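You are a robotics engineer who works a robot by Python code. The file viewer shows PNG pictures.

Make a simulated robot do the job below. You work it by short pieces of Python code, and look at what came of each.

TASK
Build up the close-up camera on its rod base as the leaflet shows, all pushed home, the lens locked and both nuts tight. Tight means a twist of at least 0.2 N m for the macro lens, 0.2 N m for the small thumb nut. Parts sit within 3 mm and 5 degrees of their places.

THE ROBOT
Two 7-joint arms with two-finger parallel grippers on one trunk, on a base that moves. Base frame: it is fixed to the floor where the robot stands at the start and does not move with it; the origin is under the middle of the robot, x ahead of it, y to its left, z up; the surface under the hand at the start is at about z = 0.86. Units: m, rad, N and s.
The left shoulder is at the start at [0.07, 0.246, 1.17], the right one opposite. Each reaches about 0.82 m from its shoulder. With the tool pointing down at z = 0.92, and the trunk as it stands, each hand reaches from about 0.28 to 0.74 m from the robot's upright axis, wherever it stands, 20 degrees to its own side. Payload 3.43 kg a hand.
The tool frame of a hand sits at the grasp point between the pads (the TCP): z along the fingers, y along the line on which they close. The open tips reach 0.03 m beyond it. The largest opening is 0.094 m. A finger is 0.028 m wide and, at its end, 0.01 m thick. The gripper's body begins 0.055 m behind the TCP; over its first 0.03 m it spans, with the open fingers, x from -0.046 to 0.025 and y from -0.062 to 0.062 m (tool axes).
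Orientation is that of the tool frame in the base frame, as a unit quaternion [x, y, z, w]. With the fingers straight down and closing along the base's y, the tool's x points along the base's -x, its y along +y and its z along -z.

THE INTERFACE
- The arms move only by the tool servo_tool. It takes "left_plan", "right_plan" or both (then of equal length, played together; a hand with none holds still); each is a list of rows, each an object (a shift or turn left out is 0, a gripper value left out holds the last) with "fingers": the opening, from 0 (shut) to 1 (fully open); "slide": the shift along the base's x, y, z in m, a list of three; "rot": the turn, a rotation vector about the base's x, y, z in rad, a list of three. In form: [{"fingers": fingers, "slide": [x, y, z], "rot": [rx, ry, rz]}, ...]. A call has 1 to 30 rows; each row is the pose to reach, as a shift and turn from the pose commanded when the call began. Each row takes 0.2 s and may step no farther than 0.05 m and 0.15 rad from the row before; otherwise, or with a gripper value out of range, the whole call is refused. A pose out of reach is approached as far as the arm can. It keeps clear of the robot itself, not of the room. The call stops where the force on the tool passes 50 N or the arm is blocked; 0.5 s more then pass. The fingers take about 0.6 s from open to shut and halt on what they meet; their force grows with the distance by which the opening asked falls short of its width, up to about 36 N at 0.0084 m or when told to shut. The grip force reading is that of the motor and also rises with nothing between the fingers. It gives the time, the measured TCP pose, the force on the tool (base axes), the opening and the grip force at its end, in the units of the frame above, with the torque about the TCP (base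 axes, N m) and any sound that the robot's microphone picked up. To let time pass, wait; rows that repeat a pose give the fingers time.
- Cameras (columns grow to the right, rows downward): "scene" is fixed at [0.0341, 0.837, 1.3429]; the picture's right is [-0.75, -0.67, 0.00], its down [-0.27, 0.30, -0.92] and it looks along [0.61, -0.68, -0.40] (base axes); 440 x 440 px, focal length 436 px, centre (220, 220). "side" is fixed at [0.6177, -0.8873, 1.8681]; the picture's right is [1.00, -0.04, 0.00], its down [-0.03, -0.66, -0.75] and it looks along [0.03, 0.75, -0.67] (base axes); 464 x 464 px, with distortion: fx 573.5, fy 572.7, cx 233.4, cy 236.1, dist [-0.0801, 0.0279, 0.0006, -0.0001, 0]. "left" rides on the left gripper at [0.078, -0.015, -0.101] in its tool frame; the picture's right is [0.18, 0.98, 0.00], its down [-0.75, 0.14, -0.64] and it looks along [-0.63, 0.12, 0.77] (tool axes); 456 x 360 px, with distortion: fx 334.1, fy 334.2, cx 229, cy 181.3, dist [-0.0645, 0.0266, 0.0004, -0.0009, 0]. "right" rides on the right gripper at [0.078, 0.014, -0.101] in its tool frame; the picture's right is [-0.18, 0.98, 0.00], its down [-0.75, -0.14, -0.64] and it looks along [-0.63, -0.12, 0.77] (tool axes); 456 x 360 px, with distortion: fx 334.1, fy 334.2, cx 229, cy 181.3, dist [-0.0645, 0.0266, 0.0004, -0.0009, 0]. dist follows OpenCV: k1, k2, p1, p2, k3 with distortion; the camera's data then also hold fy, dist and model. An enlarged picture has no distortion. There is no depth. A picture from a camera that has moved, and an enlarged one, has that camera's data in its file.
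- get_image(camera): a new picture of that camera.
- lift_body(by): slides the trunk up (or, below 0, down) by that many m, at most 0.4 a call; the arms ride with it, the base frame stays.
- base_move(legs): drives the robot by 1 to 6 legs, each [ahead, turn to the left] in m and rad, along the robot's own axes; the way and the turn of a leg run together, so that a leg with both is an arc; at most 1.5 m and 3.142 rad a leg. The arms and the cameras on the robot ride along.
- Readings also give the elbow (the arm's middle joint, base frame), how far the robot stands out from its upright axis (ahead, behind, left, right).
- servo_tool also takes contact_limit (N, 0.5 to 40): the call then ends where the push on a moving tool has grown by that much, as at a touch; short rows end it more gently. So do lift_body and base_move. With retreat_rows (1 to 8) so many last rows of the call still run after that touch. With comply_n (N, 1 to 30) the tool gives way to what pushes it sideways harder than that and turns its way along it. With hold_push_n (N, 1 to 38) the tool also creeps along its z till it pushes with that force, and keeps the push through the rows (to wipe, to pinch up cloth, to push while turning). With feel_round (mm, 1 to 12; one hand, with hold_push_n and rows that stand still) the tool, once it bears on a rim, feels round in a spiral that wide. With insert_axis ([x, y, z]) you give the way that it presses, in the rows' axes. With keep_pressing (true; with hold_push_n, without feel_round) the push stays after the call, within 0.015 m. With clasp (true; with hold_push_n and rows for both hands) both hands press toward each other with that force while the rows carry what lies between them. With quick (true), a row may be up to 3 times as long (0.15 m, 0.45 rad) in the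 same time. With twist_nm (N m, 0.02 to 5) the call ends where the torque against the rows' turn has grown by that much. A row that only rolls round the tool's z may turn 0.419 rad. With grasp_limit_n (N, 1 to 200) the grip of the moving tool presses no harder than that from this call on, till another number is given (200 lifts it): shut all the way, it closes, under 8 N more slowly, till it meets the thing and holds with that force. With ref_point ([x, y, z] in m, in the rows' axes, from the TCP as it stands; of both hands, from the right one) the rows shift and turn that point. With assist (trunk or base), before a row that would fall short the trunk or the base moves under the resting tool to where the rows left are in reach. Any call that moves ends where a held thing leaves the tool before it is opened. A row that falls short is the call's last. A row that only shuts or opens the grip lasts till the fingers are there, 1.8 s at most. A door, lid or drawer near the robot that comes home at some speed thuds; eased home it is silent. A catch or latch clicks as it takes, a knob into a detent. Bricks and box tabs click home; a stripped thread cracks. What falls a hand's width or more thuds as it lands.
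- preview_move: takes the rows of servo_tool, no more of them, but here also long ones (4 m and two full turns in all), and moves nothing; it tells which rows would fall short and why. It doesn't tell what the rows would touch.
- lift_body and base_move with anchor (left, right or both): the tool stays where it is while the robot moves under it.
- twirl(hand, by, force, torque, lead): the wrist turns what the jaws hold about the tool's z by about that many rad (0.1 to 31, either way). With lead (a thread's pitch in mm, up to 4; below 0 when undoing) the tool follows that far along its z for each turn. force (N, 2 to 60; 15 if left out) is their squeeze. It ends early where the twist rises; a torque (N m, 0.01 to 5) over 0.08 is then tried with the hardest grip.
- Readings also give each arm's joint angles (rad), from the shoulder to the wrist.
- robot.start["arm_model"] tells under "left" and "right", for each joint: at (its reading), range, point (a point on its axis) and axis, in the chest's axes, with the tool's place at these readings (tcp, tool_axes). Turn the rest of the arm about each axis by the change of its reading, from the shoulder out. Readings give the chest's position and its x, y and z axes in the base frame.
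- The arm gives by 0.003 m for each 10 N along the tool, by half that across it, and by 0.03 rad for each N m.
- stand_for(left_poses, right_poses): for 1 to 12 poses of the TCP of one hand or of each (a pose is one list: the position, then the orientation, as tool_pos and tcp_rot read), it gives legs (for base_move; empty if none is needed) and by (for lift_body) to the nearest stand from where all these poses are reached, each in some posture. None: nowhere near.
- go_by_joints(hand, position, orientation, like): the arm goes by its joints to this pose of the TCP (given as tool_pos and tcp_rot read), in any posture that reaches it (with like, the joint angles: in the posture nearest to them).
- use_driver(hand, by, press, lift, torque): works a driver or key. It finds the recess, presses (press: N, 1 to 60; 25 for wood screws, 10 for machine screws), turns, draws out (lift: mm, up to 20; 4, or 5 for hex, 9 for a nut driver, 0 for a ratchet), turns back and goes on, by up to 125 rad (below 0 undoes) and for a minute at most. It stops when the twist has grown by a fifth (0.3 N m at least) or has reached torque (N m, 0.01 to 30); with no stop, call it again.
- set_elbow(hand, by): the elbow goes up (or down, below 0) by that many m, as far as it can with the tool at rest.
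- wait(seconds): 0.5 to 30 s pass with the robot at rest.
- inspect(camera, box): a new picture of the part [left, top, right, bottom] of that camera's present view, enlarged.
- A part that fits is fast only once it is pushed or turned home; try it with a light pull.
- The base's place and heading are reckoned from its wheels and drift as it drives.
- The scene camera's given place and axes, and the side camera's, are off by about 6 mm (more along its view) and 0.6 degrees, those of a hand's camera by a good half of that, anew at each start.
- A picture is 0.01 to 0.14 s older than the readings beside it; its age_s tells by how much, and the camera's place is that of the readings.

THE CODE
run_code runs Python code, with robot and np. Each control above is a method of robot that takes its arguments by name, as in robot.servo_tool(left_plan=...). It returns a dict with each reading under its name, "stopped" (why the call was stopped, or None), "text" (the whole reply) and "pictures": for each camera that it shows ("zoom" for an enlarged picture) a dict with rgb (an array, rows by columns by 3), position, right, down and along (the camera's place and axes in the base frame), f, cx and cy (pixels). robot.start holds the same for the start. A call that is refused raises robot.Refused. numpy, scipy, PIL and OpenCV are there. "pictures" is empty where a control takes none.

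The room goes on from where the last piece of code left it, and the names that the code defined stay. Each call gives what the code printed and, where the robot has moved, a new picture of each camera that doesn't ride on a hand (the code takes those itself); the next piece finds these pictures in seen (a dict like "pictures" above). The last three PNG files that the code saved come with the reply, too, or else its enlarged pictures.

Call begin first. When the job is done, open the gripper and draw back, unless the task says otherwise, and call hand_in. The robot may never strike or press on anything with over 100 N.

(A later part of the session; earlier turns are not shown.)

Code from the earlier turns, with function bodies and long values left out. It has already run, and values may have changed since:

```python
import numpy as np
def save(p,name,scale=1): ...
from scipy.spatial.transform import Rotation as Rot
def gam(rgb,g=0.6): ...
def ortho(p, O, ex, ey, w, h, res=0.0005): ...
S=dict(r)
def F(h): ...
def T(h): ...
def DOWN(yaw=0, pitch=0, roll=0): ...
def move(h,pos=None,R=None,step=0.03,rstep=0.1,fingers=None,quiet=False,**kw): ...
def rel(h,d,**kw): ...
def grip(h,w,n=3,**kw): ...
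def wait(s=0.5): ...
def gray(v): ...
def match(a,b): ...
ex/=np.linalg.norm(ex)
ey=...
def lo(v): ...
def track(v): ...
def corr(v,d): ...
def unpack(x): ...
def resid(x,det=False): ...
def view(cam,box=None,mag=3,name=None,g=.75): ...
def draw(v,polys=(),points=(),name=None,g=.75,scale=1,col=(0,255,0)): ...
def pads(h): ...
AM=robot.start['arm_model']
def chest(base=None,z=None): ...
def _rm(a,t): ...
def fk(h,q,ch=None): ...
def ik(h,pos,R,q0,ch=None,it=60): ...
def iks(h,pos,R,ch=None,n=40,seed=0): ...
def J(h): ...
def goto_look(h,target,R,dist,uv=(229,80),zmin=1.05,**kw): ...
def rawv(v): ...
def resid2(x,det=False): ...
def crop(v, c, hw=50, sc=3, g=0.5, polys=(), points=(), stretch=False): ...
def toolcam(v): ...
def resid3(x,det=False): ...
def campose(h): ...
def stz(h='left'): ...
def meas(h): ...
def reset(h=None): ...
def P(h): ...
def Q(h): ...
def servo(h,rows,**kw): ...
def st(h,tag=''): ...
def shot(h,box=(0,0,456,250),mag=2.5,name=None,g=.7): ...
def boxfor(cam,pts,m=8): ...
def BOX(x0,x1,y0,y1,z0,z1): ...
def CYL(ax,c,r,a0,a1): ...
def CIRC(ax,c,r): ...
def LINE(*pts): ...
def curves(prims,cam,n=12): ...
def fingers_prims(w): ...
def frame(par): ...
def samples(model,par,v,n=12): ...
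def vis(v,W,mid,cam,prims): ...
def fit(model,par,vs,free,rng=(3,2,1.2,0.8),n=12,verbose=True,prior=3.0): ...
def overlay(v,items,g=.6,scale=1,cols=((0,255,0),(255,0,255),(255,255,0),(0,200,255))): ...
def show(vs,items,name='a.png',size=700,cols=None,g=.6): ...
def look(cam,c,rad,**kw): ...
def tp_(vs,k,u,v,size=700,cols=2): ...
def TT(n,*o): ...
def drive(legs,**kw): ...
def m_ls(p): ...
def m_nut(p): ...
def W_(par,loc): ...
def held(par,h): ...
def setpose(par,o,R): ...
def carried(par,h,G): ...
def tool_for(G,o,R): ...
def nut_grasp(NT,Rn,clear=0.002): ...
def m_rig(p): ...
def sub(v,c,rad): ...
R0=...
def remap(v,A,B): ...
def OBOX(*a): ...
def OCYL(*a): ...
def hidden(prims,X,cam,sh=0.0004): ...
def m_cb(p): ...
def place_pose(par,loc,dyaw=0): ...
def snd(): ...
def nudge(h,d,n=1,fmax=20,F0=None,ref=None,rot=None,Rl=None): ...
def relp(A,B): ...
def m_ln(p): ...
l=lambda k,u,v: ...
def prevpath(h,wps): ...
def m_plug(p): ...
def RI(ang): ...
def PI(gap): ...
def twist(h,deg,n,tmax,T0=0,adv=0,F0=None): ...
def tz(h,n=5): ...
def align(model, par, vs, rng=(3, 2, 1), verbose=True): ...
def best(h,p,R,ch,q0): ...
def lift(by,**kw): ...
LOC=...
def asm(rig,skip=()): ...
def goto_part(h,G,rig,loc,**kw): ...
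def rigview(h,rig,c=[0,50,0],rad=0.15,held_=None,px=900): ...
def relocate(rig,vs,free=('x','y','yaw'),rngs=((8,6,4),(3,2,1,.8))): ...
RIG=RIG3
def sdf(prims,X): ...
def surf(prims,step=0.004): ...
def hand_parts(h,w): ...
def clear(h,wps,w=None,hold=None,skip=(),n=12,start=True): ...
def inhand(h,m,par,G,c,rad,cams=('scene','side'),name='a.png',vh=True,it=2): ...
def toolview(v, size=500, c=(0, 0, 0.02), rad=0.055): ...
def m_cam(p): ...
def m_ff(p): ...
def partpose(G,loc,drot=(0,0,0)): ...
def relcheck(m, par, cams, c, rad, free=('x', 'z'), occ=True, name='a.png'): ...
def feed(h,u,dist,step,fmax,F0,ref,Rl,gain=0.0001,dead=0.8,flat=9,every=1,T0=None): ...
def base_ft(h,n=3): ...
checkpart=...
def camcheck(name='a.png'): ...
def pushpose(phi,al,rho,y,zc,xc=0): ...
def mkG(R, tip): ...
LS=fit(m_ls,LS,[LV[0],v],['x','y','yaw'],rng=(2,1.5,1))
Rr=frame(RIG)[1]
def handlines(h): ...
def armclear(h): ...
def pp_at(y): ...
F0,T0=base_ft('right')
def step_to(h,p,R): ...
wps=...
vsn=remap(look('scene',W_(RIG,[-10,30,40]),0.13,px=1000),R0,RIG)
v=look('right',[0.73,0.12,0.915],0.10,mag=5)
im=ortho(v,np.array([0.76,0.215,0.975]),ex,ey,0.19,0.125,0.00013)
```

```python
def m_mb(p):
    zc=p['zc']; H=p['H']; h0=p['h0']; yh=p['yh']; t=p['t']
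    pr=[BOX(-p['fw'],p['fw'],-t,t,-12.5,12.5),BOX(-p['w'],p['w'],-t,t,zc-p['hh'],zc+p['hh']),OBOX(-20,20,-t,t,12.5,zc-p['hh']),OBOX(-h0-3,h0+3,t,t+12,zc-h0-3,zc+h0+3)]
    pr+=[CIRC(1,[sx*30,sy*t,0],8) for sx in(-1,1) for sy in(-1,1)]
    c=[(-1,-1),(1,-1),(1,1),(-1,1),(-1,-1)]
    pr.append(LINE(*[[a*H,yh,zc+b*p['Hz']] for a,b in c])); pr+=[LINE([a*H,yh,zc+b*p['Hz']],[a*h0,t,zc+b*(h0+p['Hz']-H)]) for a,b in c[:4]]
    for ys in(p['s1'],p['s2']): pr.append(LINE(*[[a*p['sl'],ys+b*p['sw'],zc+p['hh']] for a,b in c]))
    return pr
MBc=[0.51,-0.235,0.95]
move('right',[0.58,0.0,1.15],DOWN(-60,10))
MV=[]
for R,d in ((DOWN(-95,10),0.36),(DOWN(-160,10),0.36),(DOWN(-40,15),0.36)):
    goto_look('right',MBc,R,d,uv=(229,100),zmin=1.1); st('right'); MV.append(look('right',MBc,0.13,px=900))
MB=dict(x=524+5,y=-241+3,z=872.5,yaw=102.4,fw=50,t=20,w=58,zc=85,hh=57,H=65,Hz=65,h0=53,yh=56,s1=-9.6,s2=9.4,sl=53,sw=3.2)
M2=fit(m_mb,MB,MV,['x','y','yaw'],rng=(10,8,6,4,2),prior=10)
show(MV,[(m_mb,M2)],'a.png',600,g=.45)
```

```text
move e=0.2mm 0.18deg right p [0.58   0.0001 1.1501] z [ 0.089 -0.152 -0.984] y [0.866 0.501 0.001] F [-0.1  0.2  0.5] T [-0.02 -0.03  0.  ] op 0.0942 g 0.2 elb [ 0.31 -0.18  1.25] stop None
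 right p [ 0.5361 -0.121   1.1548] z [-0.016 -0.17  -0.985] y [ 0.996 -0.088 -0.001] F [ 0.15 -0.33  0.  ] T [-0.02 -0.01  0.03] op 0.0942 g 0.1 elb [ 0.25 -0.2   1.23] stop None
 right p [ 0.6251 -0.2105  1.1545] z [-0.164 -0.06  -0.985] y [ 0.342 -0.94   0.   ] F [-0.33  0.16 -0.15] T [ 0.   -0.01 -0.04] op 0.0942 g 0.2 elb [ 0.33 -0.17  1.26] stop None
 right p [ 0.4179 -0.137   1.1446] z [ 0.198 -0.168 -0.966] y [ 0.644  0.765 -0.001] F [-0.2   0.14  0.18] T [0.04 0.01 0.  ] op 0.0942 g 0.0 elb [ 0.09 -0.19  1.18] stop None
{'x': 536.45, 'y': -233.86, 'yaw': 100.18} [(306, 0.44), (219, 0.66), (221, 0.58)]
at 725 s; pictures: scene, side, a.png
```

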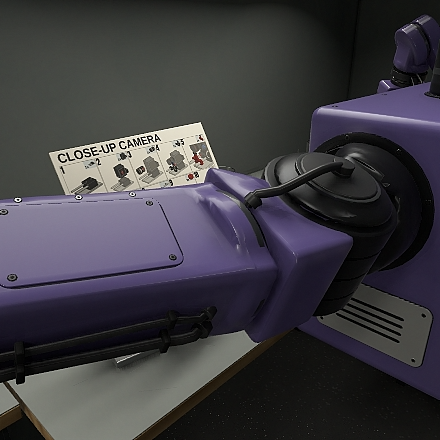

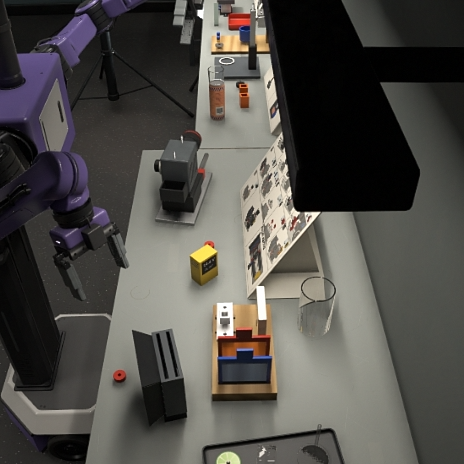

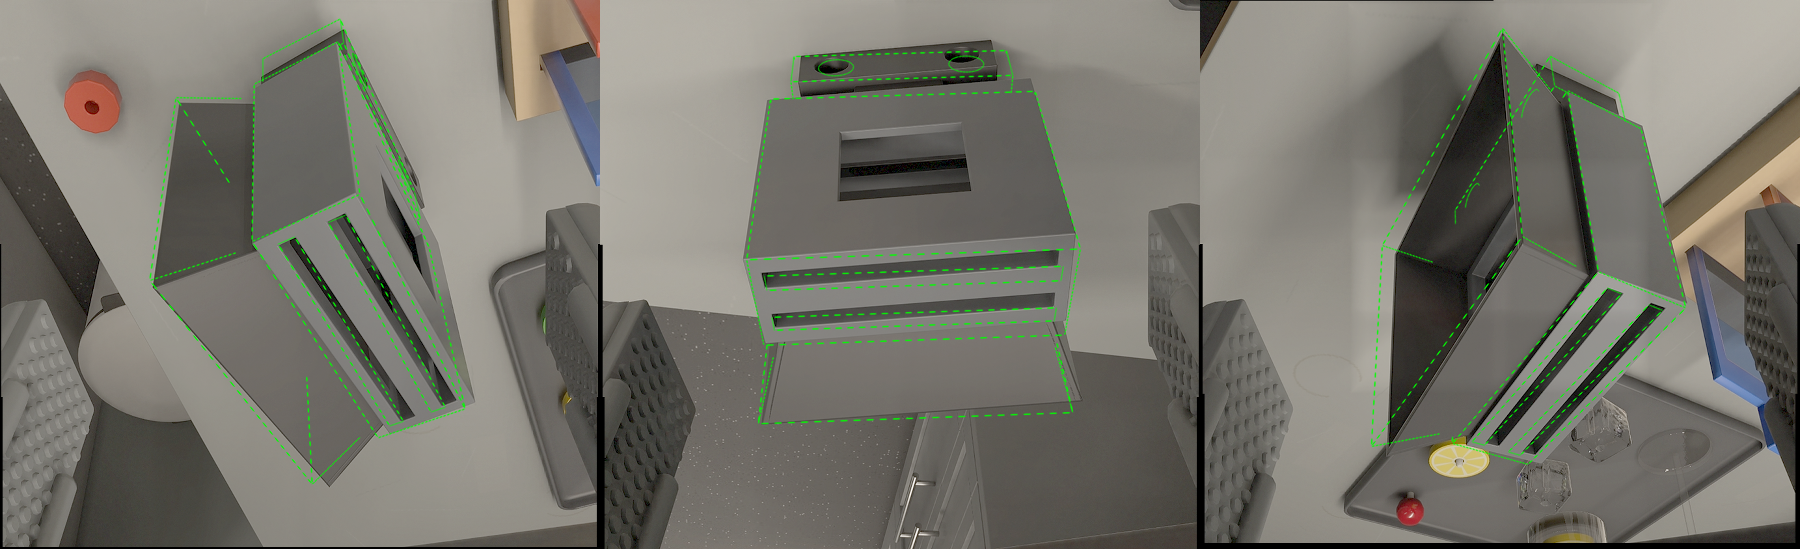

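```python
M2.update(yaw=103,x=538.5,y=-233,fw=45)
M2=fit(m_mb,M2,MV,['x','y','yaw'],rng=(4,3,2),prior=5)
for it in range(2):
    MA=align(m_mb,M2,MV,rng=(2,1))
    M2=fit(m_mb,M2,MA,['yaw','fw','t','w','zc','hh','H','Hz','h0','yh','s1','s2','sl','sw'],rng=(2.5,1.5,1,.7),prior=2)
M2=fit(m_mb,M2,MV,['x','y','yaw'],rng=(2,1))
show(MA,[(m_mb,M2)],'a.png',600,g=.45); MB=M2
```

```text
{'x': 539.19, 'y': -232.67, 'yaw': 103.26} [(394, 0.3), (345, 0.3), (291, 0.24)]
view off [-0.51 -1.87 -1.55]; view off [-1.37 -0.07 -2.95]; view off [ 1.81 -0.88 -2.17]; 
{'yaw': 103.31, 'fw': 44.94, 't': 19.93, 'w': 58.1, 'zc': 85.07, 'hh': 56.86, 'H': 65.67, 'Hz': 66.51, 'h0': 52.59, 'yh': 55.35, 's1': -9.9, 's2': 9.16, 'sl': 52.94, 'sw': 3.42} [(395, 0.07), (347, 0.03), (290, 0.11)]
view off [-0.51 -1.85 -1.5 ]; view off [-1.38 -0.07 -2.93]; view off [ 1.83 -0.95 -2.25]; 
{'yaw': 103.3, 'fw': 44.97, 't': 19.93, 'w': 58.11, 'zc': 85.04, 'hh': 56.89, 'H': 66.02, 'Hz': 66.9, 'h0': 52.49, 'yh': 55.08, 's1': -9.92, 's2': 9.14, 'sl': 52.95, 'sw': 3.42} [(395, 0.07), (346, 0.04), (291, 0.11)]
{'x': 539.0, 'y': -232.77, 'yaw': 103.15} [(384, 0.22), (344, 0.25), (289, 0.23)]
at 725 s; pictures: a.png
```

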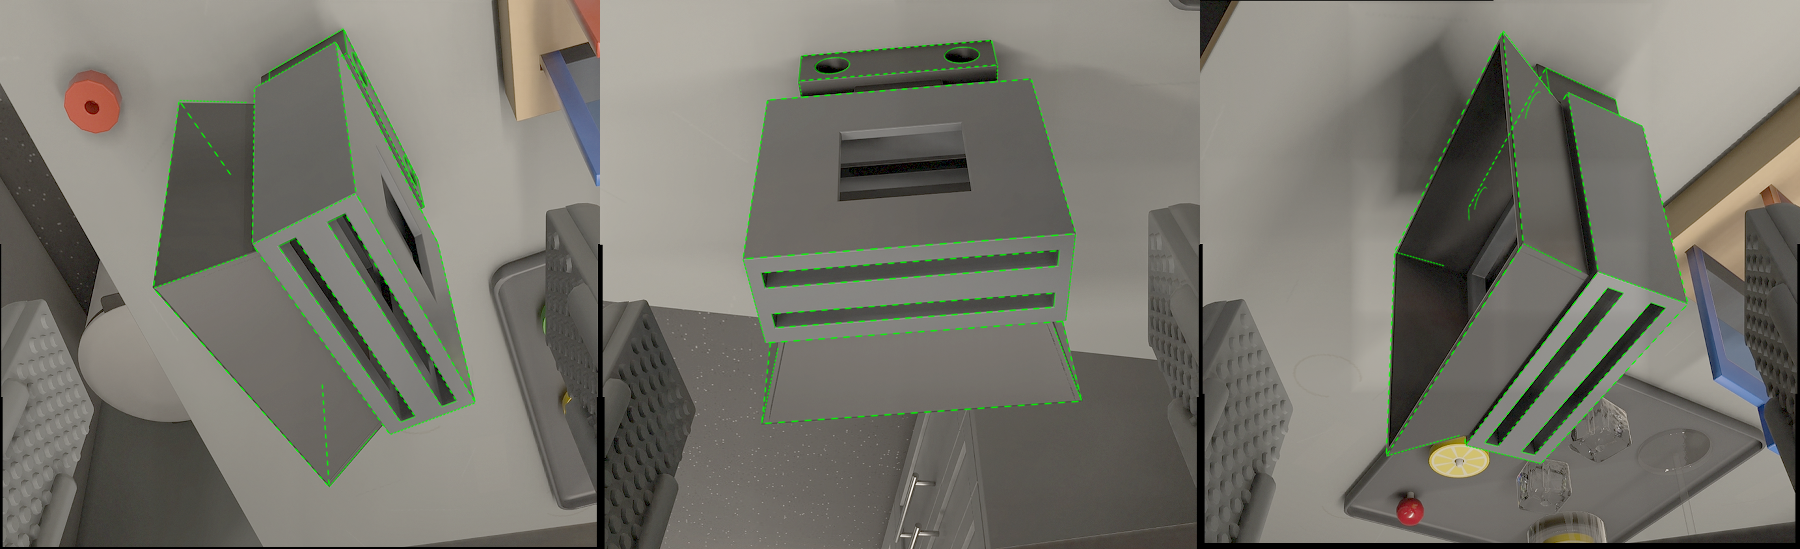

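```python
GM=mkG(DOWN(180,0),[0,18.3,121])
bx,by,_=S['robot x, y, heading']; ch=chest((bx,by,np.radians(30)),1.21)
q0=[1.7,0.8,1.5,1.7,0.8,2.0,-1.0]
for nm,(p,R) in {'mb start':partpose(GM,[0,175,0]),'mb end':partpose(GM,[0,110,0]),'nut1':([0.425,-0.175,0.893],DOWN(-90)),'blue':([0.68,-0.205,1.0],DOWN(-10)),'red':([0.68,-0.155,1.0],DOWN(-10)),'mon':([0.735,-0.06,0.96],DOWN(-90)),'plate':([0.65,-0.05,0.93],DOWN(-90)),'bat':([0.6,0.11,0.94],DOWN(-50)),'filt in':(W_(RIG,[0,110,270]),DOWN(-12)),'mon in':(W_(RIG,[0,-50,260]),DOWN(-102))}.items():
    print(nm,best('right',np.array(p),R,ch,q0[:6]+[1.0 if nm[:2]=='mb' else -1.0]))
p,R=tool_for(GM,*frame(MB))
move('right',p+[0,0.02,0.12],R,fingers=1)
move('right',p+[0,0,0.045],R,step=.02); wait()
v=look('right',W_(MB,[20,10,120]),0.09); M3=fit(m_mb,MB,[v],['x','y','yaw'],rng=(2,1.5,1)); print(relp(MB,M3)); show([v],[(m_mb,MB)],'a.png',700,1,g=.45)
```

```text
mb start (True, 0.45, array([1.62, 0.05, 1.62, 1.08, 0.93, 2.01, 1.11]), array([0.55, 0.3 , 1.23]))
mb end (True, 0.7, array([1.61, 0.3 , 1.64, 1.46, 0.92, 2.03, 1.23]), array([0.58, 0.23, 1.22]))
nut1 (False, 0.03, array([ 0.74,  2.54,  1.18,  2.11,  1.8 ,  0.61, -2.01]), array([ 0.26, -0.1 ,  1.37]))
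blue (False, 0.03, array([ 0.83,  2.08,  1.82,  1.43,  1.57,  1.45, -2.97]), array([ 0.37, -0.13,  1.29]))
red (False, 0.03, array([ 0.77,  2.11,  1.88,  1.6 ,  1.57,  1.4 , -2.97]), array([ 0.37, -0.13,  1.31]))
mon (True, 0.74, array([ 1.57,  1.82,  1.4 ,  1.6 ,  1.05,  1.69, -1.78]), array([ 0.41, -0.13,  1.21]))
plate (True, 0.5, array([ 1.51,  2.07,  1.35,  1.93,  1.04,  1.55, -1.63]), array([ 0.34, -0.15,  1.21]))
bat (True, 0.2, array([ 1.49,  1.91,  1.37,  2.32,  0.92,  1.61, -1.8 ]), array([ 0.39, -0.14,  1.21]))
filt in (True, 0.72, array([ 1.94,  0.32,  1.55,  1.43,  1.17,  2.12, -2.01]), array([0.57, 0.22, 1.31]))
mon in (True, 0.44, array([ 1.78,  0.83,  1.81,  2.07,  1.03,  2.33, -0.4 ]), array([0.58, 0.08, 1.26]))
move e=0.2mm 0.17deg right p [ 0.5212 -0.2167  1.1434] z [-0.003  0.    -1.   ] y [ 0.974  0.227 -0.003] F [-0.3 -0.6 -0.3] T [-0.01 -0.02  0.03] op 0.0942 g 0.0 elb [ 0.21 -0.21  1.22] stop None
move e=0.3mm 0.11deg right p [ 0.5212 -0.2372  1.0684] z [ 0.002 -0.    -1.   ] y [0.974 0.228 0.002] F [-0.2 -0.2  0.2] T [ 0.04 -0.01  0.  ] op 0.0942 g 0.0 elb [ 0.19 -0.21  1.21] stop None
{'x': 538.68, 'y': -231.1, 'yaw': 103.29} [(123, 0.1)]
(array([ 1.71, -0.07,  0.  ]), array([0.  , 0.  , 0.14]))
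at 729 s; pictures: scene, side, a.png
```

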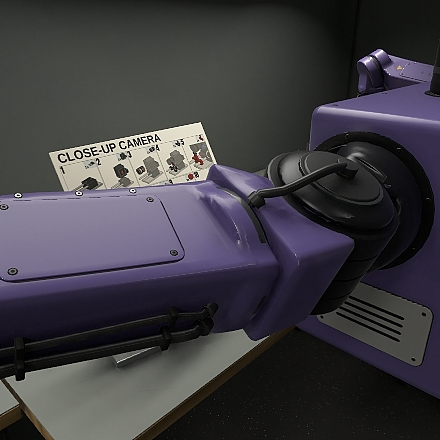

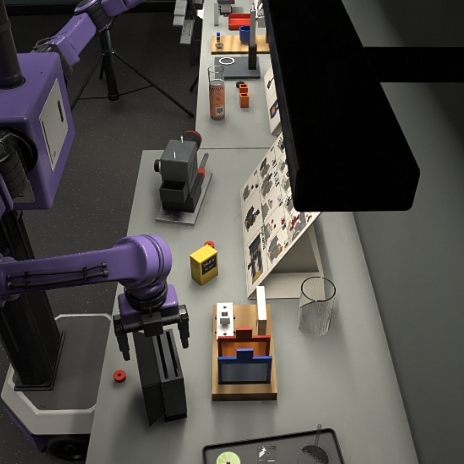

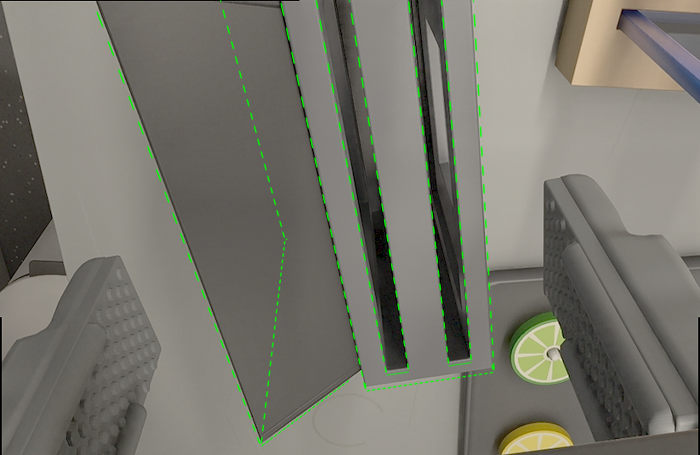

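```python
wait(); st('right')
GM=mkG(DOWN(180,0),[0,18.3,120.5])
p,R=tool_for(GM,*frame(MB))
r=move('right',p,R,step=.008,contact_limit=4)
if not r['stopped']:
    F0r,T0r=base_ft('right')
    grip('right',0,4,grasp_limit_n=200)
    rel('right',[0,0,0.012],step=.003); wait(); print('load',F('right')-F0r,T('right')-T0r,S['right_opening'])
    pf=carried(MB,'right',GM); vh=look('right',W_(pf,[20,10,120]),0.09); vd=remap(look('side',W_(pf,[0,10,70]),0.12),R0,RIG)
    show([vh,vd],[(m_mb,pf)],'a.png',700,g=.45)
```

```text
right p [ 0.5212 -0.2372  1.0684] z [ 0.002 -0.    -1.   ] y [0.974 0.228 0.002] F [-0.21  0.04 -0.11] T [-0.01  0.   -0.01] op 0.0942 g 0.1 elb [ 0.19 -0.21  1.21] stop None
move e=0.4mm 0.09deg right p [ 0.5215 -0.2372  1.023 ] z [ 0.002 -0.    -1.   ] y [0.974 0.228 0.002] F [-0.1 -0.2 -0.5] T [ 0.01 -0.02 -0.01] op 0.0942 g 0.1 elb [ 0.19 -0.21  1.21] stop None
grip right p [ 0.5215 -0.2372  1.023 ] z [ 0.002 -0.    -1.   ] y [0.974 0.228 0.002] F [-0.24  0.08  0.32] T [0.01 0.   0.02] op 0.077 g 35.8 elb [ 0.19 -0.21  1.21] stop None
move e=0.2mm 0.00deg right p [ 0.5213 -0.2374  1.0349] z [ 0.001 -0.    -1.   ] y [0.974 0.228 0.001] F [-0.2  0.1 -3.7] T [ 0.    0.05 -0.01] op 0.077 g 36.0 elb [ 0.18 -0.21  1.21] stop None
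load [-0.1     0.0767 -3.9633] [0.     0.0767 0.0433] 0.077
at 738 s; pictures: scene, side, a.png
```

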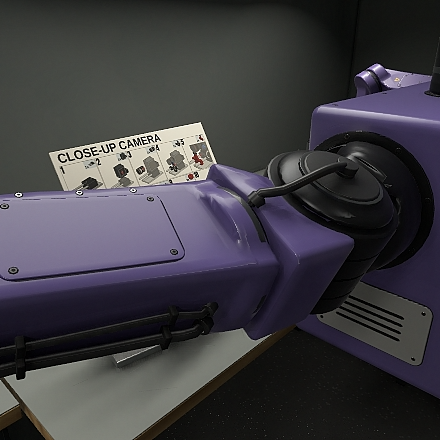

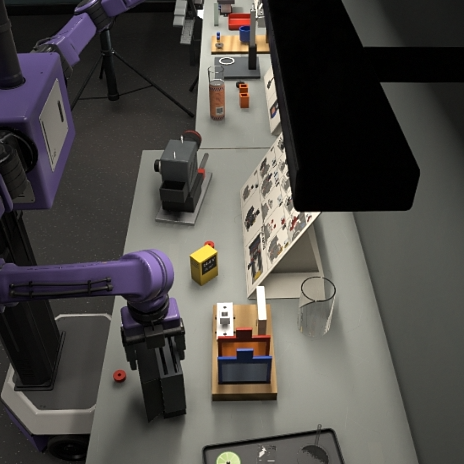

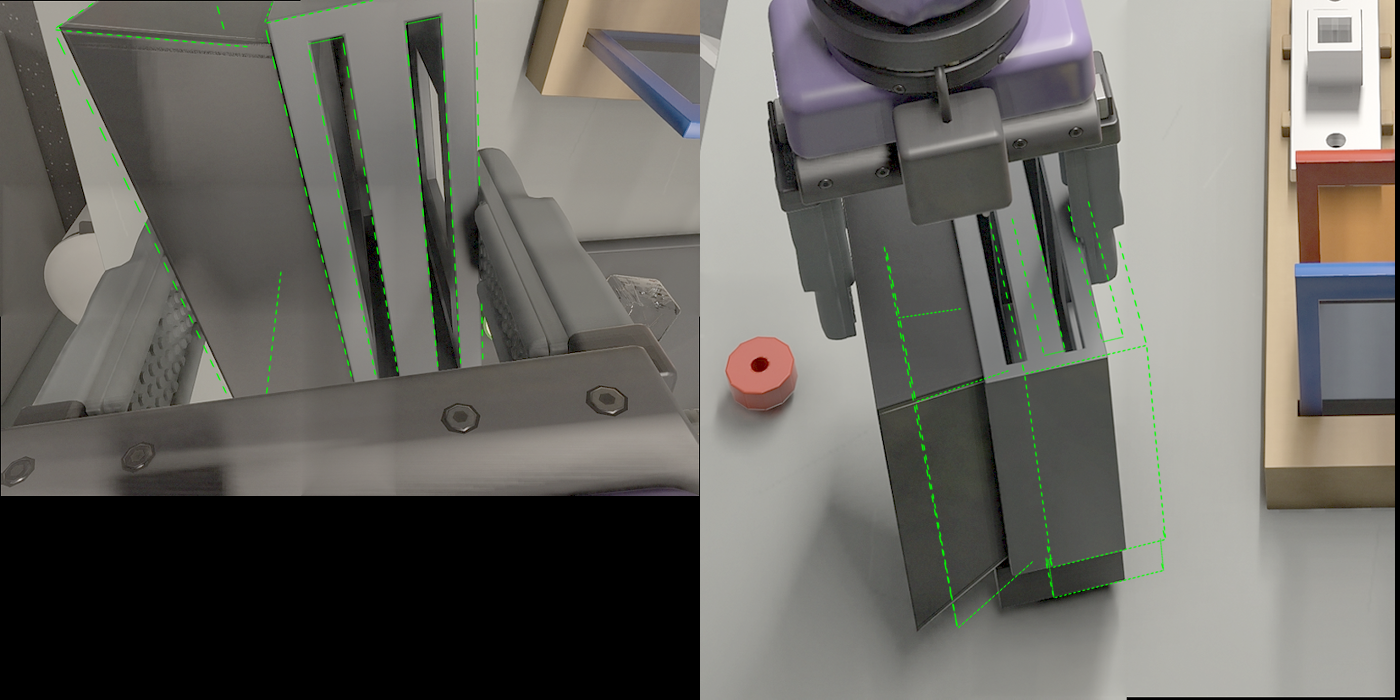

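```python
print(P('right'),Q('right').as_rotvec() if hasattr(Q('right'),'as_rotvec') else Q('right'))
print(LOC.keys()); print(RIG); print(MB)
print({k:v for k,v in S.items() if k not in('text','pictures')})
```

```text
[ 0.5213 -0.2374  1.0349] [1.9512 2.4612 0.0006]
dict_keys(['cb', 'ln', 'ff', 'ls'])
{'x': np.float64(543.0082803370917), 'y': np.float64(444.0315619293514), 'z': np.float64(909.6618453592899), 'yaw': np.float64(-12.660337506815116), 'bw': np.float64(44.04561792780442), 'bl': np.float64(97.9321942377585), 'bb': np.float64(34.50179959788341), 'bt': np.float64(18.645043999513533), 'rr': np.float64(7.286449916522393), 'rl': np.float64(137.567207324112), 'pw': np.float64(53.21994881048972), 'p0': np.float64(136.99713803490008), 'p1': np.float64(99.43380666370189), 'ph': np.float64(12.689524498108204), 'n1': np.float64(19.435675098288876), 'n2': np.float64(79.08463782361605), 'nr': np.float64(3.822062332336528), 'nh': np.float64(5.663552842813418), 'nt': np.float64(9.745836708565285), 'nr2': np.float64(1.8621336815664948)}
{'x': np.float64(538.9968278019832), 'y': np.float64(-232.77465394740076), 'z': 872.5, 'yaw': np.float64(103.15182177812899), 'fw': np.float64(44.97055205834108), 't': np.float64(19.92614711145849), 'w': np.float64(58.111079324249836), 'zc': np.float64(85.04212785351318), 'hh': np.float64(56.891239912271786), 'H': np.float64(66.0224813521679), 'Hz': np.float64(66.90265518334316), 'h0': np.float64(52.485019805225036), 'yh': np.float64(55.07859425206469), 's1': np.float64(-9.918157543898676), 's2': np.float64(9.140683877806822), 'sl': np.float64(52.94524390317841), 'sw': np.float64(3.4197594567735594)}
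{'stopped': None, 'time_s': 737.7, 'left_tool_pos': [0.5443, 0.7067, 1.2594], 'left_tcp_rot': [0.086, 0.901, -0.422, -0.044], 'left_wrist_force': [-1.1, 0.0, 1.3], 'left_ft_torque': [-0.03, 0.02, 0.03], 'left_opening': 0.0903, 'left_grasp_force': 0.0, 'left_joint angles': [1.962, 1.361, 1.604, 1.454, 0.367, -2.463, 1.234], 'left_elbow': [0.2667, 0.8484, 1.245], 'right_tool_pos': [0.5202, -0.2388, 1.0341], 'right_tcp_rot': [0.62, 0.784, -0.001, -0.001], 'right_wrist_force': [-0.8, 0.1, -4.1], 'right_ft_torque': [0.0, 0.08, 0.03], 'right_opening': 0.077, 'right_grasp_force': 35.9, 'right_joint angles': [1.646, 1.702, 1.553, 1.707, 0.911, 1.991, -2.445], 'right_elbow': [0.1843, -0.2141, 1.2069], 'trunk travel left (down, up)': [-0.784, 0.056], 'robot x, y, heading': [0.1216, 0.3206, 0.013], 'stands out': [0.514, 0.272, 0.592, 0.626], 'chest position': [0.1201, 0.3244, 1.2082], 'chest axes': [[1.0, 0.009, -0.0004], [-0.009, 1.0, 0.0005], [0.0004, -0.0005, 1.0]], "left joints allow a turn about the tool's z of": [4.363, -1.92], "right joints allow a turn about the tool's z of": [5.411, -0.524], 'right hand out of reach, approached as far as the arm can': 'row 6 (row 6: joint 2, 7 at its end (1 is at the shoulder); short by 0.011 m and 0.0 rad)', 'left hand out of reach, approached as far as the arm can': 'row 7 (row 7: joint 1, 6 at its end (1 is at the shoulder); short by 0.008 m and 0.0 rad)', 'stopped in row 10 (right hand)': "the force on the tool changed by as much as was asked; the commanded pose now lies on the row's line, as far along as the tool got", 'stopped in row 15 (left hand)': "the force on the tool changed by as much as was asked; the commanded pose now lies on the row's line, as far along as the tool got", 'stopped in row 9 (right hand)': "the force on the tool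 changed by as much as was asked; the commanded pose now lies on the row's line, as far along as the tool got", 'right_still pressing with': 20, 'left_mean force': [-0.18, -0.05, 0.14], 'right_mean force': [0.04, 0.1, -3.93]}
at 738 s; pictures: none, as the robot has not moved
```

```python
h='right'
p0=P(h).copy()
wps=[(p0+[0,0,0.10],Q(h)),(np.array([0.50,-0.20,1.26]),Q(h)),(np.array([0.50,-0.10,1.27]),DOWN(-140,0)),(np.array([0.52,0.08,1.27]),DOWN(-222.6,0))]
prevpath(h,wps)
print(DOWN(-77,0).as_quat(),Q(h).as_quat())
pp,RR=partpose(GM,[0,175,0]); print(pp,RR.as_quat(),DOWN(-192.66,0).as_quat())
```

```text
right right hand would fall short: row 2, 3, 4 (row 2: joint 6, 7 at its end (1 is at the shoulder); short by 0.079 m and 0.0 rad; another posture of the arm reaches the last pose; with assist the robot looks for a place from which the rows are in reach)
[0.6225 0.7826 0.     0.    ] [-0.6212 -0.7836 -0.0002 -0.0004]
[0.5854 0.6326 1.0602] [-0.9939  0.1103  0.      0.    ] [ 0.9939 -0.1103  0.      0.    ]
at 738 s; pictures: scene, side
```

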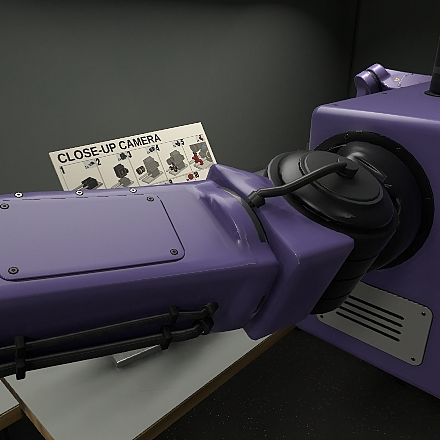

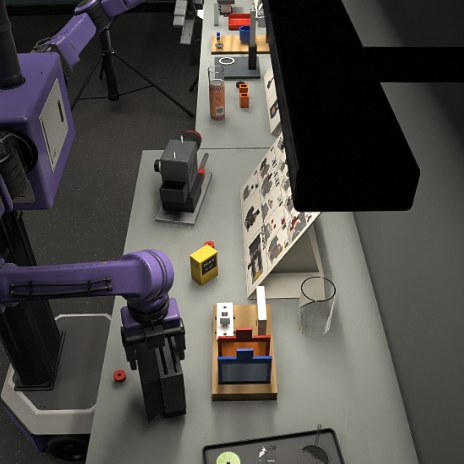

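```python
print(np.array(AM['right']['range']).round(2).tolist())
ch=chest((0,0,0),1.25)
q0=np.array(J('right'))
for rx,ry in [(0.40,-0.55),(0.42,-0.4),(0.42,-0.25),(0.42,-0.1),(0.45,0.0),(0.5,0.05),(0.56,0.04),(0.55,-0.2)]:
    out=[]
    for z in (1.06,1.12,1.18,1.22,1.26):
        s=iks('right',[rx,ry,z],DOWN(-222,0),ch,n=12)
        out.append('%.2f'%s[0][0] if s else ' -- ')
    print(rx,ry,out)
```

```text
[[-1.15, 2.97], [-0.4, 2.57], [-2.57, 2.57], [0.03, 2.51], [-2.86, 2.86], [-2.86, 2.86], [-3.0, 3.0]]
0.4 -0.55 ['0.77', '0.60', '0.32', '0.15', '0.05']
0.42 -0.4 ['0.49', '0.51', '0.55', '0.47', '0.35']
0.42 -0.25 ['0.36', '0.38', '0.44', '0.50', '0.57']
0.42 -0.1 ['0.48', '0.49', '0.55', '0.61', '0.68']
0.45 0.0 ['0.76', '0.73', '0.71', '0.70', '0.68']
0.5 0.05 ['0.53', '0.52', '0.50', '0.47', '0.44']
0.56 0.04 ['0.45', '0.43', '0.40', '0.37', '0.31']
0.55 -0.2 ['0.93', '0.95', '0.90', '0.84', '0.73']
at 738 s; pictures: none, as the robot has not moved
```

```python
wps=[(p0+[0,0,0.09],Q(h)),(np.array([0.52,-0.17,1.14]),DOWN(-120,0)),(np.array([0.53,-0.05,1.19]),DOWN(-170,0)),(np.array([0.54,0.08,1.25]),DOWN(-222.6,0))]
prevpath(h,wps)
clear(h,wps,hold=(m_mb,MB,GM))
```

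```text
right every row is in reach
clear: [('held/table', 11.9), ('fing/table', 144.9), ('held/cb', 204.9), ('palm/table', 229.9), ('cam/table', 260.9), ('held/rig', 270.4)]
at 738 s; pictures: scene, side
```

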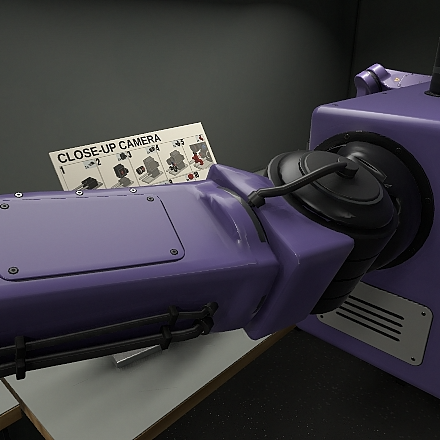

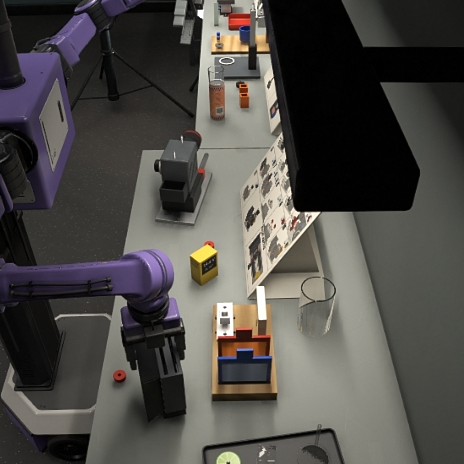

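```python
for p,R in wps:
    r=move(h,p,R,step=0.025,quiet=True)
    if r['stopped']: break
wait(); st(h); print(J(h), S['right_elbow'])
```

```text
right p [0.5403 0.08   1.2497] z [-0.002  0.002 -1.   ] y [-0.677 -0.736  0.   ] F [ 0.37  0.1  -3.63] T [ 0.06 -0.02  0.  ] op 0.077 g 36.1 elb [ 0.34 -0.15  1.3 ] stop None
[2.091 1.031 1.646 1.878 0.958 2.59  0.648] [0.3439, -0.1521, 1.2964]
at 748 s; pictures: scene, side
```

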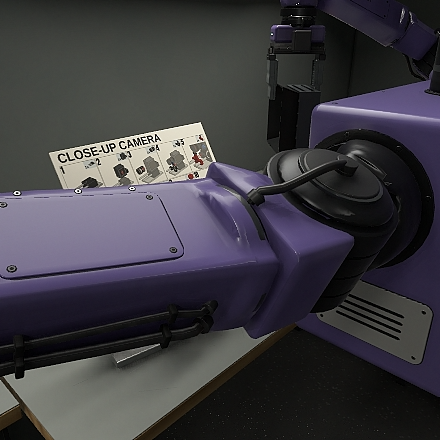

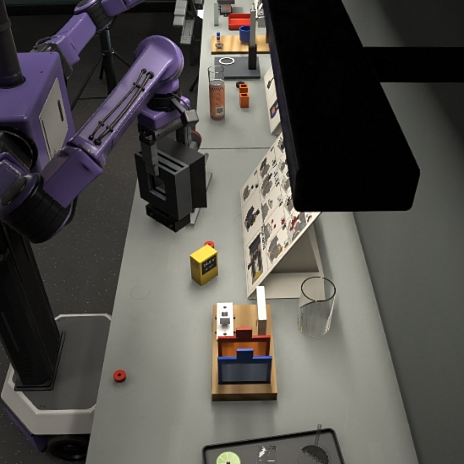

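```python
drive([[0,0.51]]); wait(); st('right'); st('left'); print(S['left_elbow'])
v=rigview('right',RIG,[0,30,30],0.17,held_=(m_mb,MB,GM))
v['occ']=asm(RIG)+v['held']
show([v],[(m_rig,RIG)],'a.png',900)
```

```text
base [0.1193, 0.326, 0.508] chest [0.1197, 0.3253, 1.2097] stop None
 right p [0.607  0.3113 1.251 ] z [-0.002  0.002 -1.   ] y [-0.243 -0.97  -0.001] F [ 0.11  0.01 -3.78] T [ 0.02 -0.02  0.01] op 0.077 g 35.9 elb [0.54 0.01 1.3 ] stop None
 left p [0.3101 0.8638 1.2595] z [ 0.229 -0.733 -0.641] y [-0.197  0.61  -0.768] F [ 0.09 -0.2  -0.3 ] T [0.04 0.   0.01] op 0.0903 g 0.1 elb [-0.    0.86  1.25] stop None
[-0.0017, 0.8554, 1.2456]
at 751 s; pictures: scene, side
```

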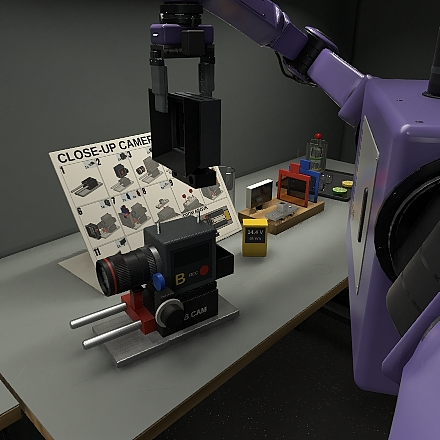

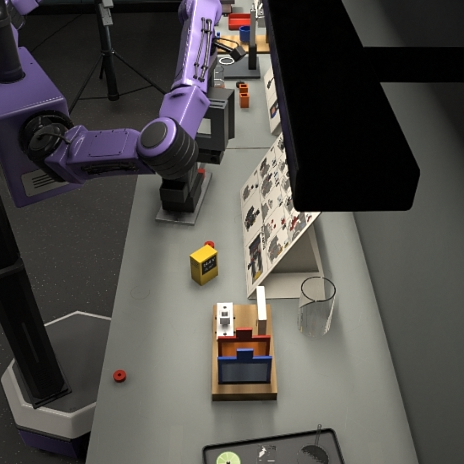

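```python
print(v['rgb'].shape)
shot('right',(0,0,456,360),2,'b.png')
```

```text
(822, 928, 3)
at 751 s; pictures: b.png
```

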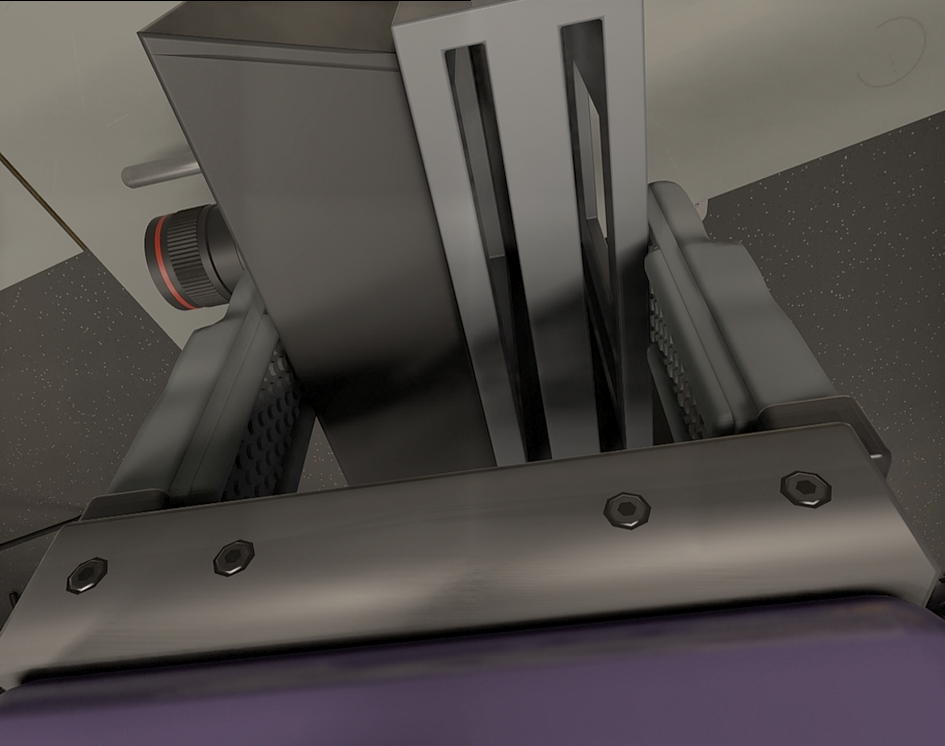

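```python
vl=look('left',W_(RIG,[0,40,30]),0.19,px=1000); vl['occ']=asm(RIG)
show([vl],[(m_rig,RIG)],'a.png',1000)
print(P('left'),Q('left').apply([1,0,0]),J('left'))
```

```text
[0.3101 0.8638 1.2595] [-0.9533 -0.3019  0.0046] [ 1.958  1.365  1.602  1.457  0.361 -2.457  1.227]
at 751 s; pictures: none, as the robot has not moved
```

```python
_show=show
def show(vs,items,name='a.png',size=700,cols=None,g=.6):
    cols=cols or (len(vs) if len(vs)<4 else 2); size=min(size,1900//cols); return _show(vs,items,name,size,cols,g)
show([vl],[(m_rig,RIG)],'a.png',1000)
```

```text
at 751 s; pictures: a.png
```

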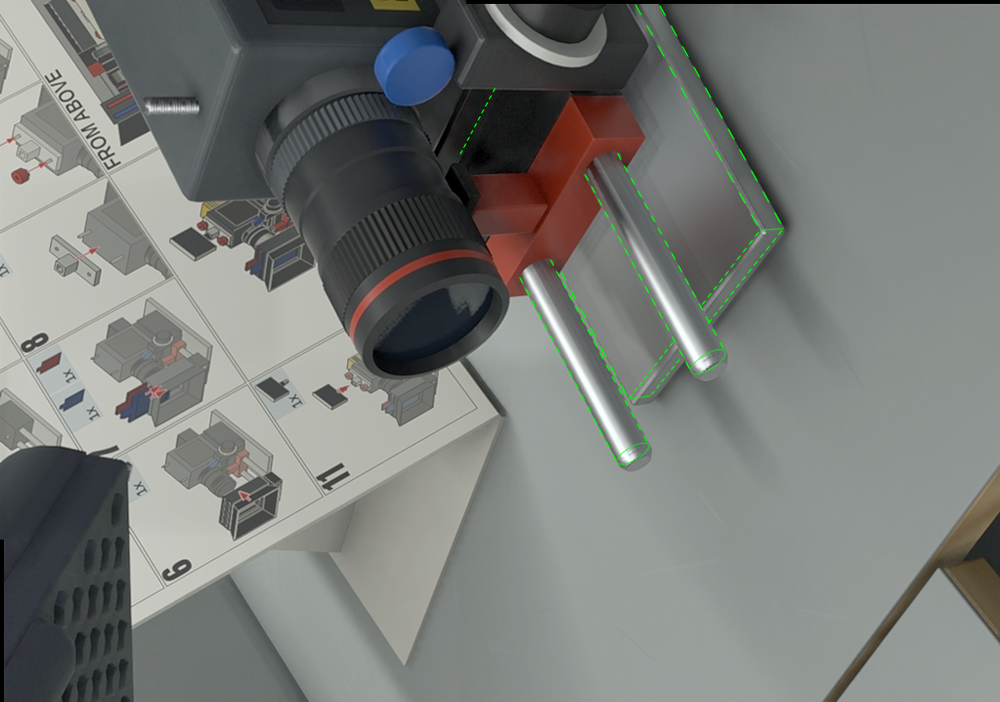

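```python
RIG=relocate(RIG,[vl],rngs=((4,3,2),(2,1,.8))); print({k:round(float(RIG[k]),2) for k in('x','y','z','yaw')})
print(frame(RIG)[1].inv().apply(vl['position']-frame(RIG)[0]).round(3))
def cam_pose(h,cpos,target,roll,uv=(229,110)):
    sg=1 if h=='left' else -1; cp=np.array([0.078,-0.015 if h=='left' else 0.014,-0.101])
    A=np.array([[0.18*sg,0.98,0],[-0.75,0.14*sg,-0.64],[-0.63,0.12*sg,0.77]])
    d=A.T@np.array([(uv[0]-229)/334,(uv[1]-181)/334,1]); d/=np.linalg.norm(d)
    w=np.array(target)-cpos; w/=np.linalg.norm(w)
    R=Rot.align_vectors([w,[0,0,-1]],[d,A[1]],weights=[1e4,1])[0]; R=Rot.from_rotvec(w*np.radians(roll))*R
    return cpos-R.apply(cp),R
for cl in ([0,420,230],[-60,420,230],[0,450,200]):
  for roll in range(-180,180,30):
    p,R=cam_pose('left',W_(RIG,cl),W_(RIG,[0,150,20]),roll)
    ok,m,q,e=best('left',p,R,None,J('left'))
    if ok: print(cl,roll,p.round(3),m,q,e,'turn',round(np.degrees((R*Q('left').inv()).magnitude())))
```

```text
{'x': 544.3, 'y': 445.72, 'yaw': -11.67} [(154, 0.31)]
{'x': 544.05, 'y': 445.77, 'yaw': -12.22} [(143, 0.16)]
{'x': 544.05, 'y': 445.77, 'z': 909.66, 'yaw': -12.22}
[-0.42   0.378  0.422]
[0, 420, 230] -180 [0.609 0.745 1.08 ] 0.35 [ 1.48  0.14  2.2   0.53 -0.75 -2.51 -1.06] [0.31 0.73 1.2 ] turn 127
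[0, 420, 230] -150 [0.598 0.749 1.078] 0.34 [ 1.31  0.41  2.23  0.98 -0.81 -2.17 -1.59] [0.25 0.79 1.16] turn 154
[0, 420, 230] -90 [0.589 0.764 1.062] 0.04 [ 1.7   0.6   1.14  0.97  0.21 -1.54  2.97] [0.21 0.82 1.23] turn 152
[0, 420, 230] -60 [0.594 0.77  1.053] 0.38 [ 1.52  0.38  1.22  0.49  0.59 -2.05  2.62] [0.26 0.78 1.18] turn 125
[-60, 420, 230] -180 [0.575 0.754 1.082] 0.53 [ 1.42  0.45  2.04  0.99 -0.64 -2.28 -0.85] [0.25 0.79 1.18] turn 117
[-60, 420, 230] -150 [0.564 0.756 1.079] 0.43 [ 1.28  0.65  2.13  1.31 -0.82 -1.93 -1.43] [0.2  0.83 1.15] turn 145
[-60, 420, 230] -120 [0.555 0.761 1.072] 0.41 [ 1.17  0.8   2.16  1.44 -0.81 -1.6  -2.11] [0.15 0.84 1.14] turn 172
[-60, 420, 230] -90 [0.552 0.768 1.063] 0.03 [ 1.82  0.87  1.07  1.38  0.03 -1.16  2.97] [0.14 0.85 1.25] turn 159
[-60, 420, 230] -60 [0.555 0.775 1.054] 0.56 [ 1.62  0.79  1.2   1.14  0.31 -1.46  2.44] [0.17 0.85 1.21] turn 132
[-60, 420, 230] -30 [0.563 0.78  1.047] 0.63 [ 1.47  0.53  1.27  0.66  0.66 -2.03  2.17] [0.23 0.81 1.17] turn 104
[0, 450, 200] -150 [0.603 0.772 1.062] 0.42 [ 1.37  0.35  2.15  0.71 -0.67 -2.18 -1.74] [0.27 0.78 1.17] turn 152
[0, 450, 200] -120 [0.596 0.778 1.055] 0.41 [ 1.27  0.5   2.16  0.86 -0.58 -1.94 -2.34] [0.23 0.8  1.15] turn 179
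[0, 450, 200] -90 [0.594 0.784 1.045] 0.03 [ 1.63  0.47  1.02  0.68  0.53 -1.78  2.97] [0.24 0.8  1.21] turn 155
at 751 s; pictures: none, as the robot has not moved
```

```python
pA,RA=partpose(GM,[0,195,0]); print(pA)
wps=[(np.array([0.615,0.45,1.255]),RA),(np.array([pA[0],pA[1],1.255]),RA),(pA+[0,0,0.05],RA)]
prevpath(h,wps); c=clear(h,wps,hold=(m_mb,MB,GM),n=25)
for p,R in wps: print(best(h,p,R,None,J(h)))
```

```text
[0.5892 0.6542 1.0602]
right right hand would fall short: row 2 (row 2: the arm is stretched; short by 0.007 m and 0.0 rad; another posture of the arm reaches the last pose; with assist the robot looks for a place from which the rows are in reach)
clear: [('held/cb', 34.9), ('held/rig', 48.2), ('held/ln', 68.2), ('held/table', 87.2), ('fing/ln', 94.9), ('held/ff', 103.0)]
(True, 0.39, array([2.01, 0.57, 1.67, 1.5 , 0.96, 2.48, 0.76]), array([0.57, 0.14, 1.32]))
(False, 0.03, array([ 2.04, -0.37,  1.17,  0.13,  1.28,  2.46,  0.37]), array([0.44, 0.37, 1.32]))
(True, 0.31, array([ 1.71, -0.09,  1.65,  0.85,  0.9 ,  2.12,  0.94]), array([0.52, 0.33, 1.25]))
at 751 s; pictures: scene, side
```

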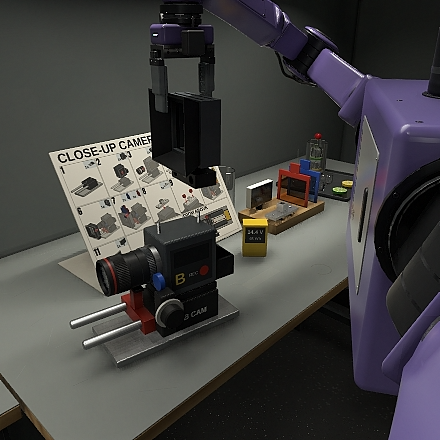

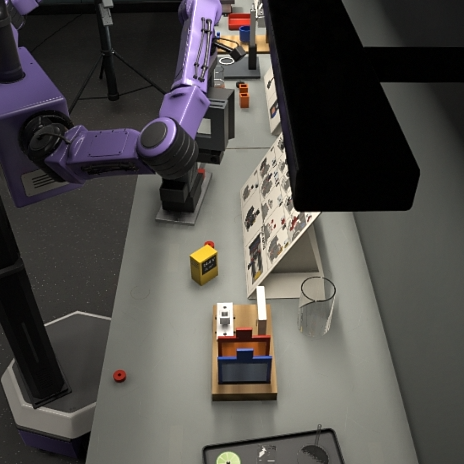

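```python
wps=[(np.array([0.60,0.45,1.255]),RA),(partpose(GM,[0,110,175])[0],RA),(partpose(GM,[0,170,130])[0],RA),(partpose(GM,[0,185,40])[0],RA)]
r=prevpath(h,wps); c=clear(h,wps,hold=(m_mb,MB,GM),n=25)
if c>0.02 and 'every row' in r['text']:
    for p,R in wps:
        r=move(h,p,R,step=0.02,quiet=True)
        if r['stopped']: break
    wait(); st(h); print(J(h),armclear(h))
```

```text
right every row is in reach
clear: [('held/cb', 27.7), ('held/rig', 34.2), ('held/ln', 39.7), ('held/table', 77.2), ('fing/ln', 81.0), ('held/ff', 84.6)]
 right p [0.587  0.6447 1.1   ] z [-0.001  0.    -1.   ] y [-0.208 -0.978 -0.   ] F [ 0.34 -0.05 -3.87] T [ 0.07 -0.05  0.01] op 0.077 g 36.4 elb [0.53 0.32 1.24] stop None
[ 1.648 -0.033  1.71   0.955  0.817  2.14   0.967] 0.18129628783085328
at 760 s; pictures: scene, side
```

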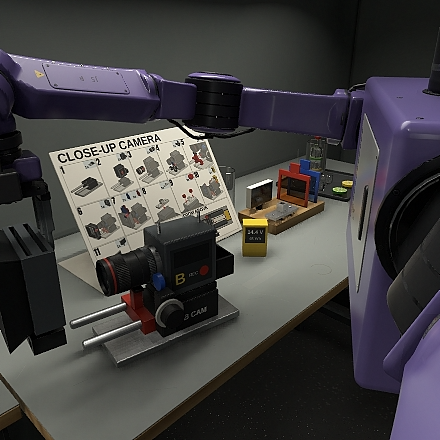

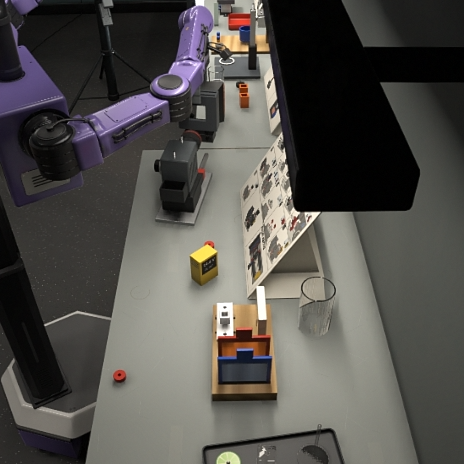

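```python
pf=carried(MB,h,GM); c=W_(pf,[0,0,50])
va=look('left',c,0.13,px=900); vs_=remap(look('scene',c,0.13,px=900),R0,RIG); vd=remap(look('side',c,0.13,px=900),R0,RIG); vr=look('right',W_(pf,[0,0,100]),0.13,px=900)
for v in (va,vs_,vd,vr): v['occ']=asm(RIG)+[(m_mb,pf)]
show([va,vs_,vd,vr],[(m_mb,pf),(m_rig,RIG)],'a.png',850,g=.45)
```

```text
at 760 s; pictures: a.png
```

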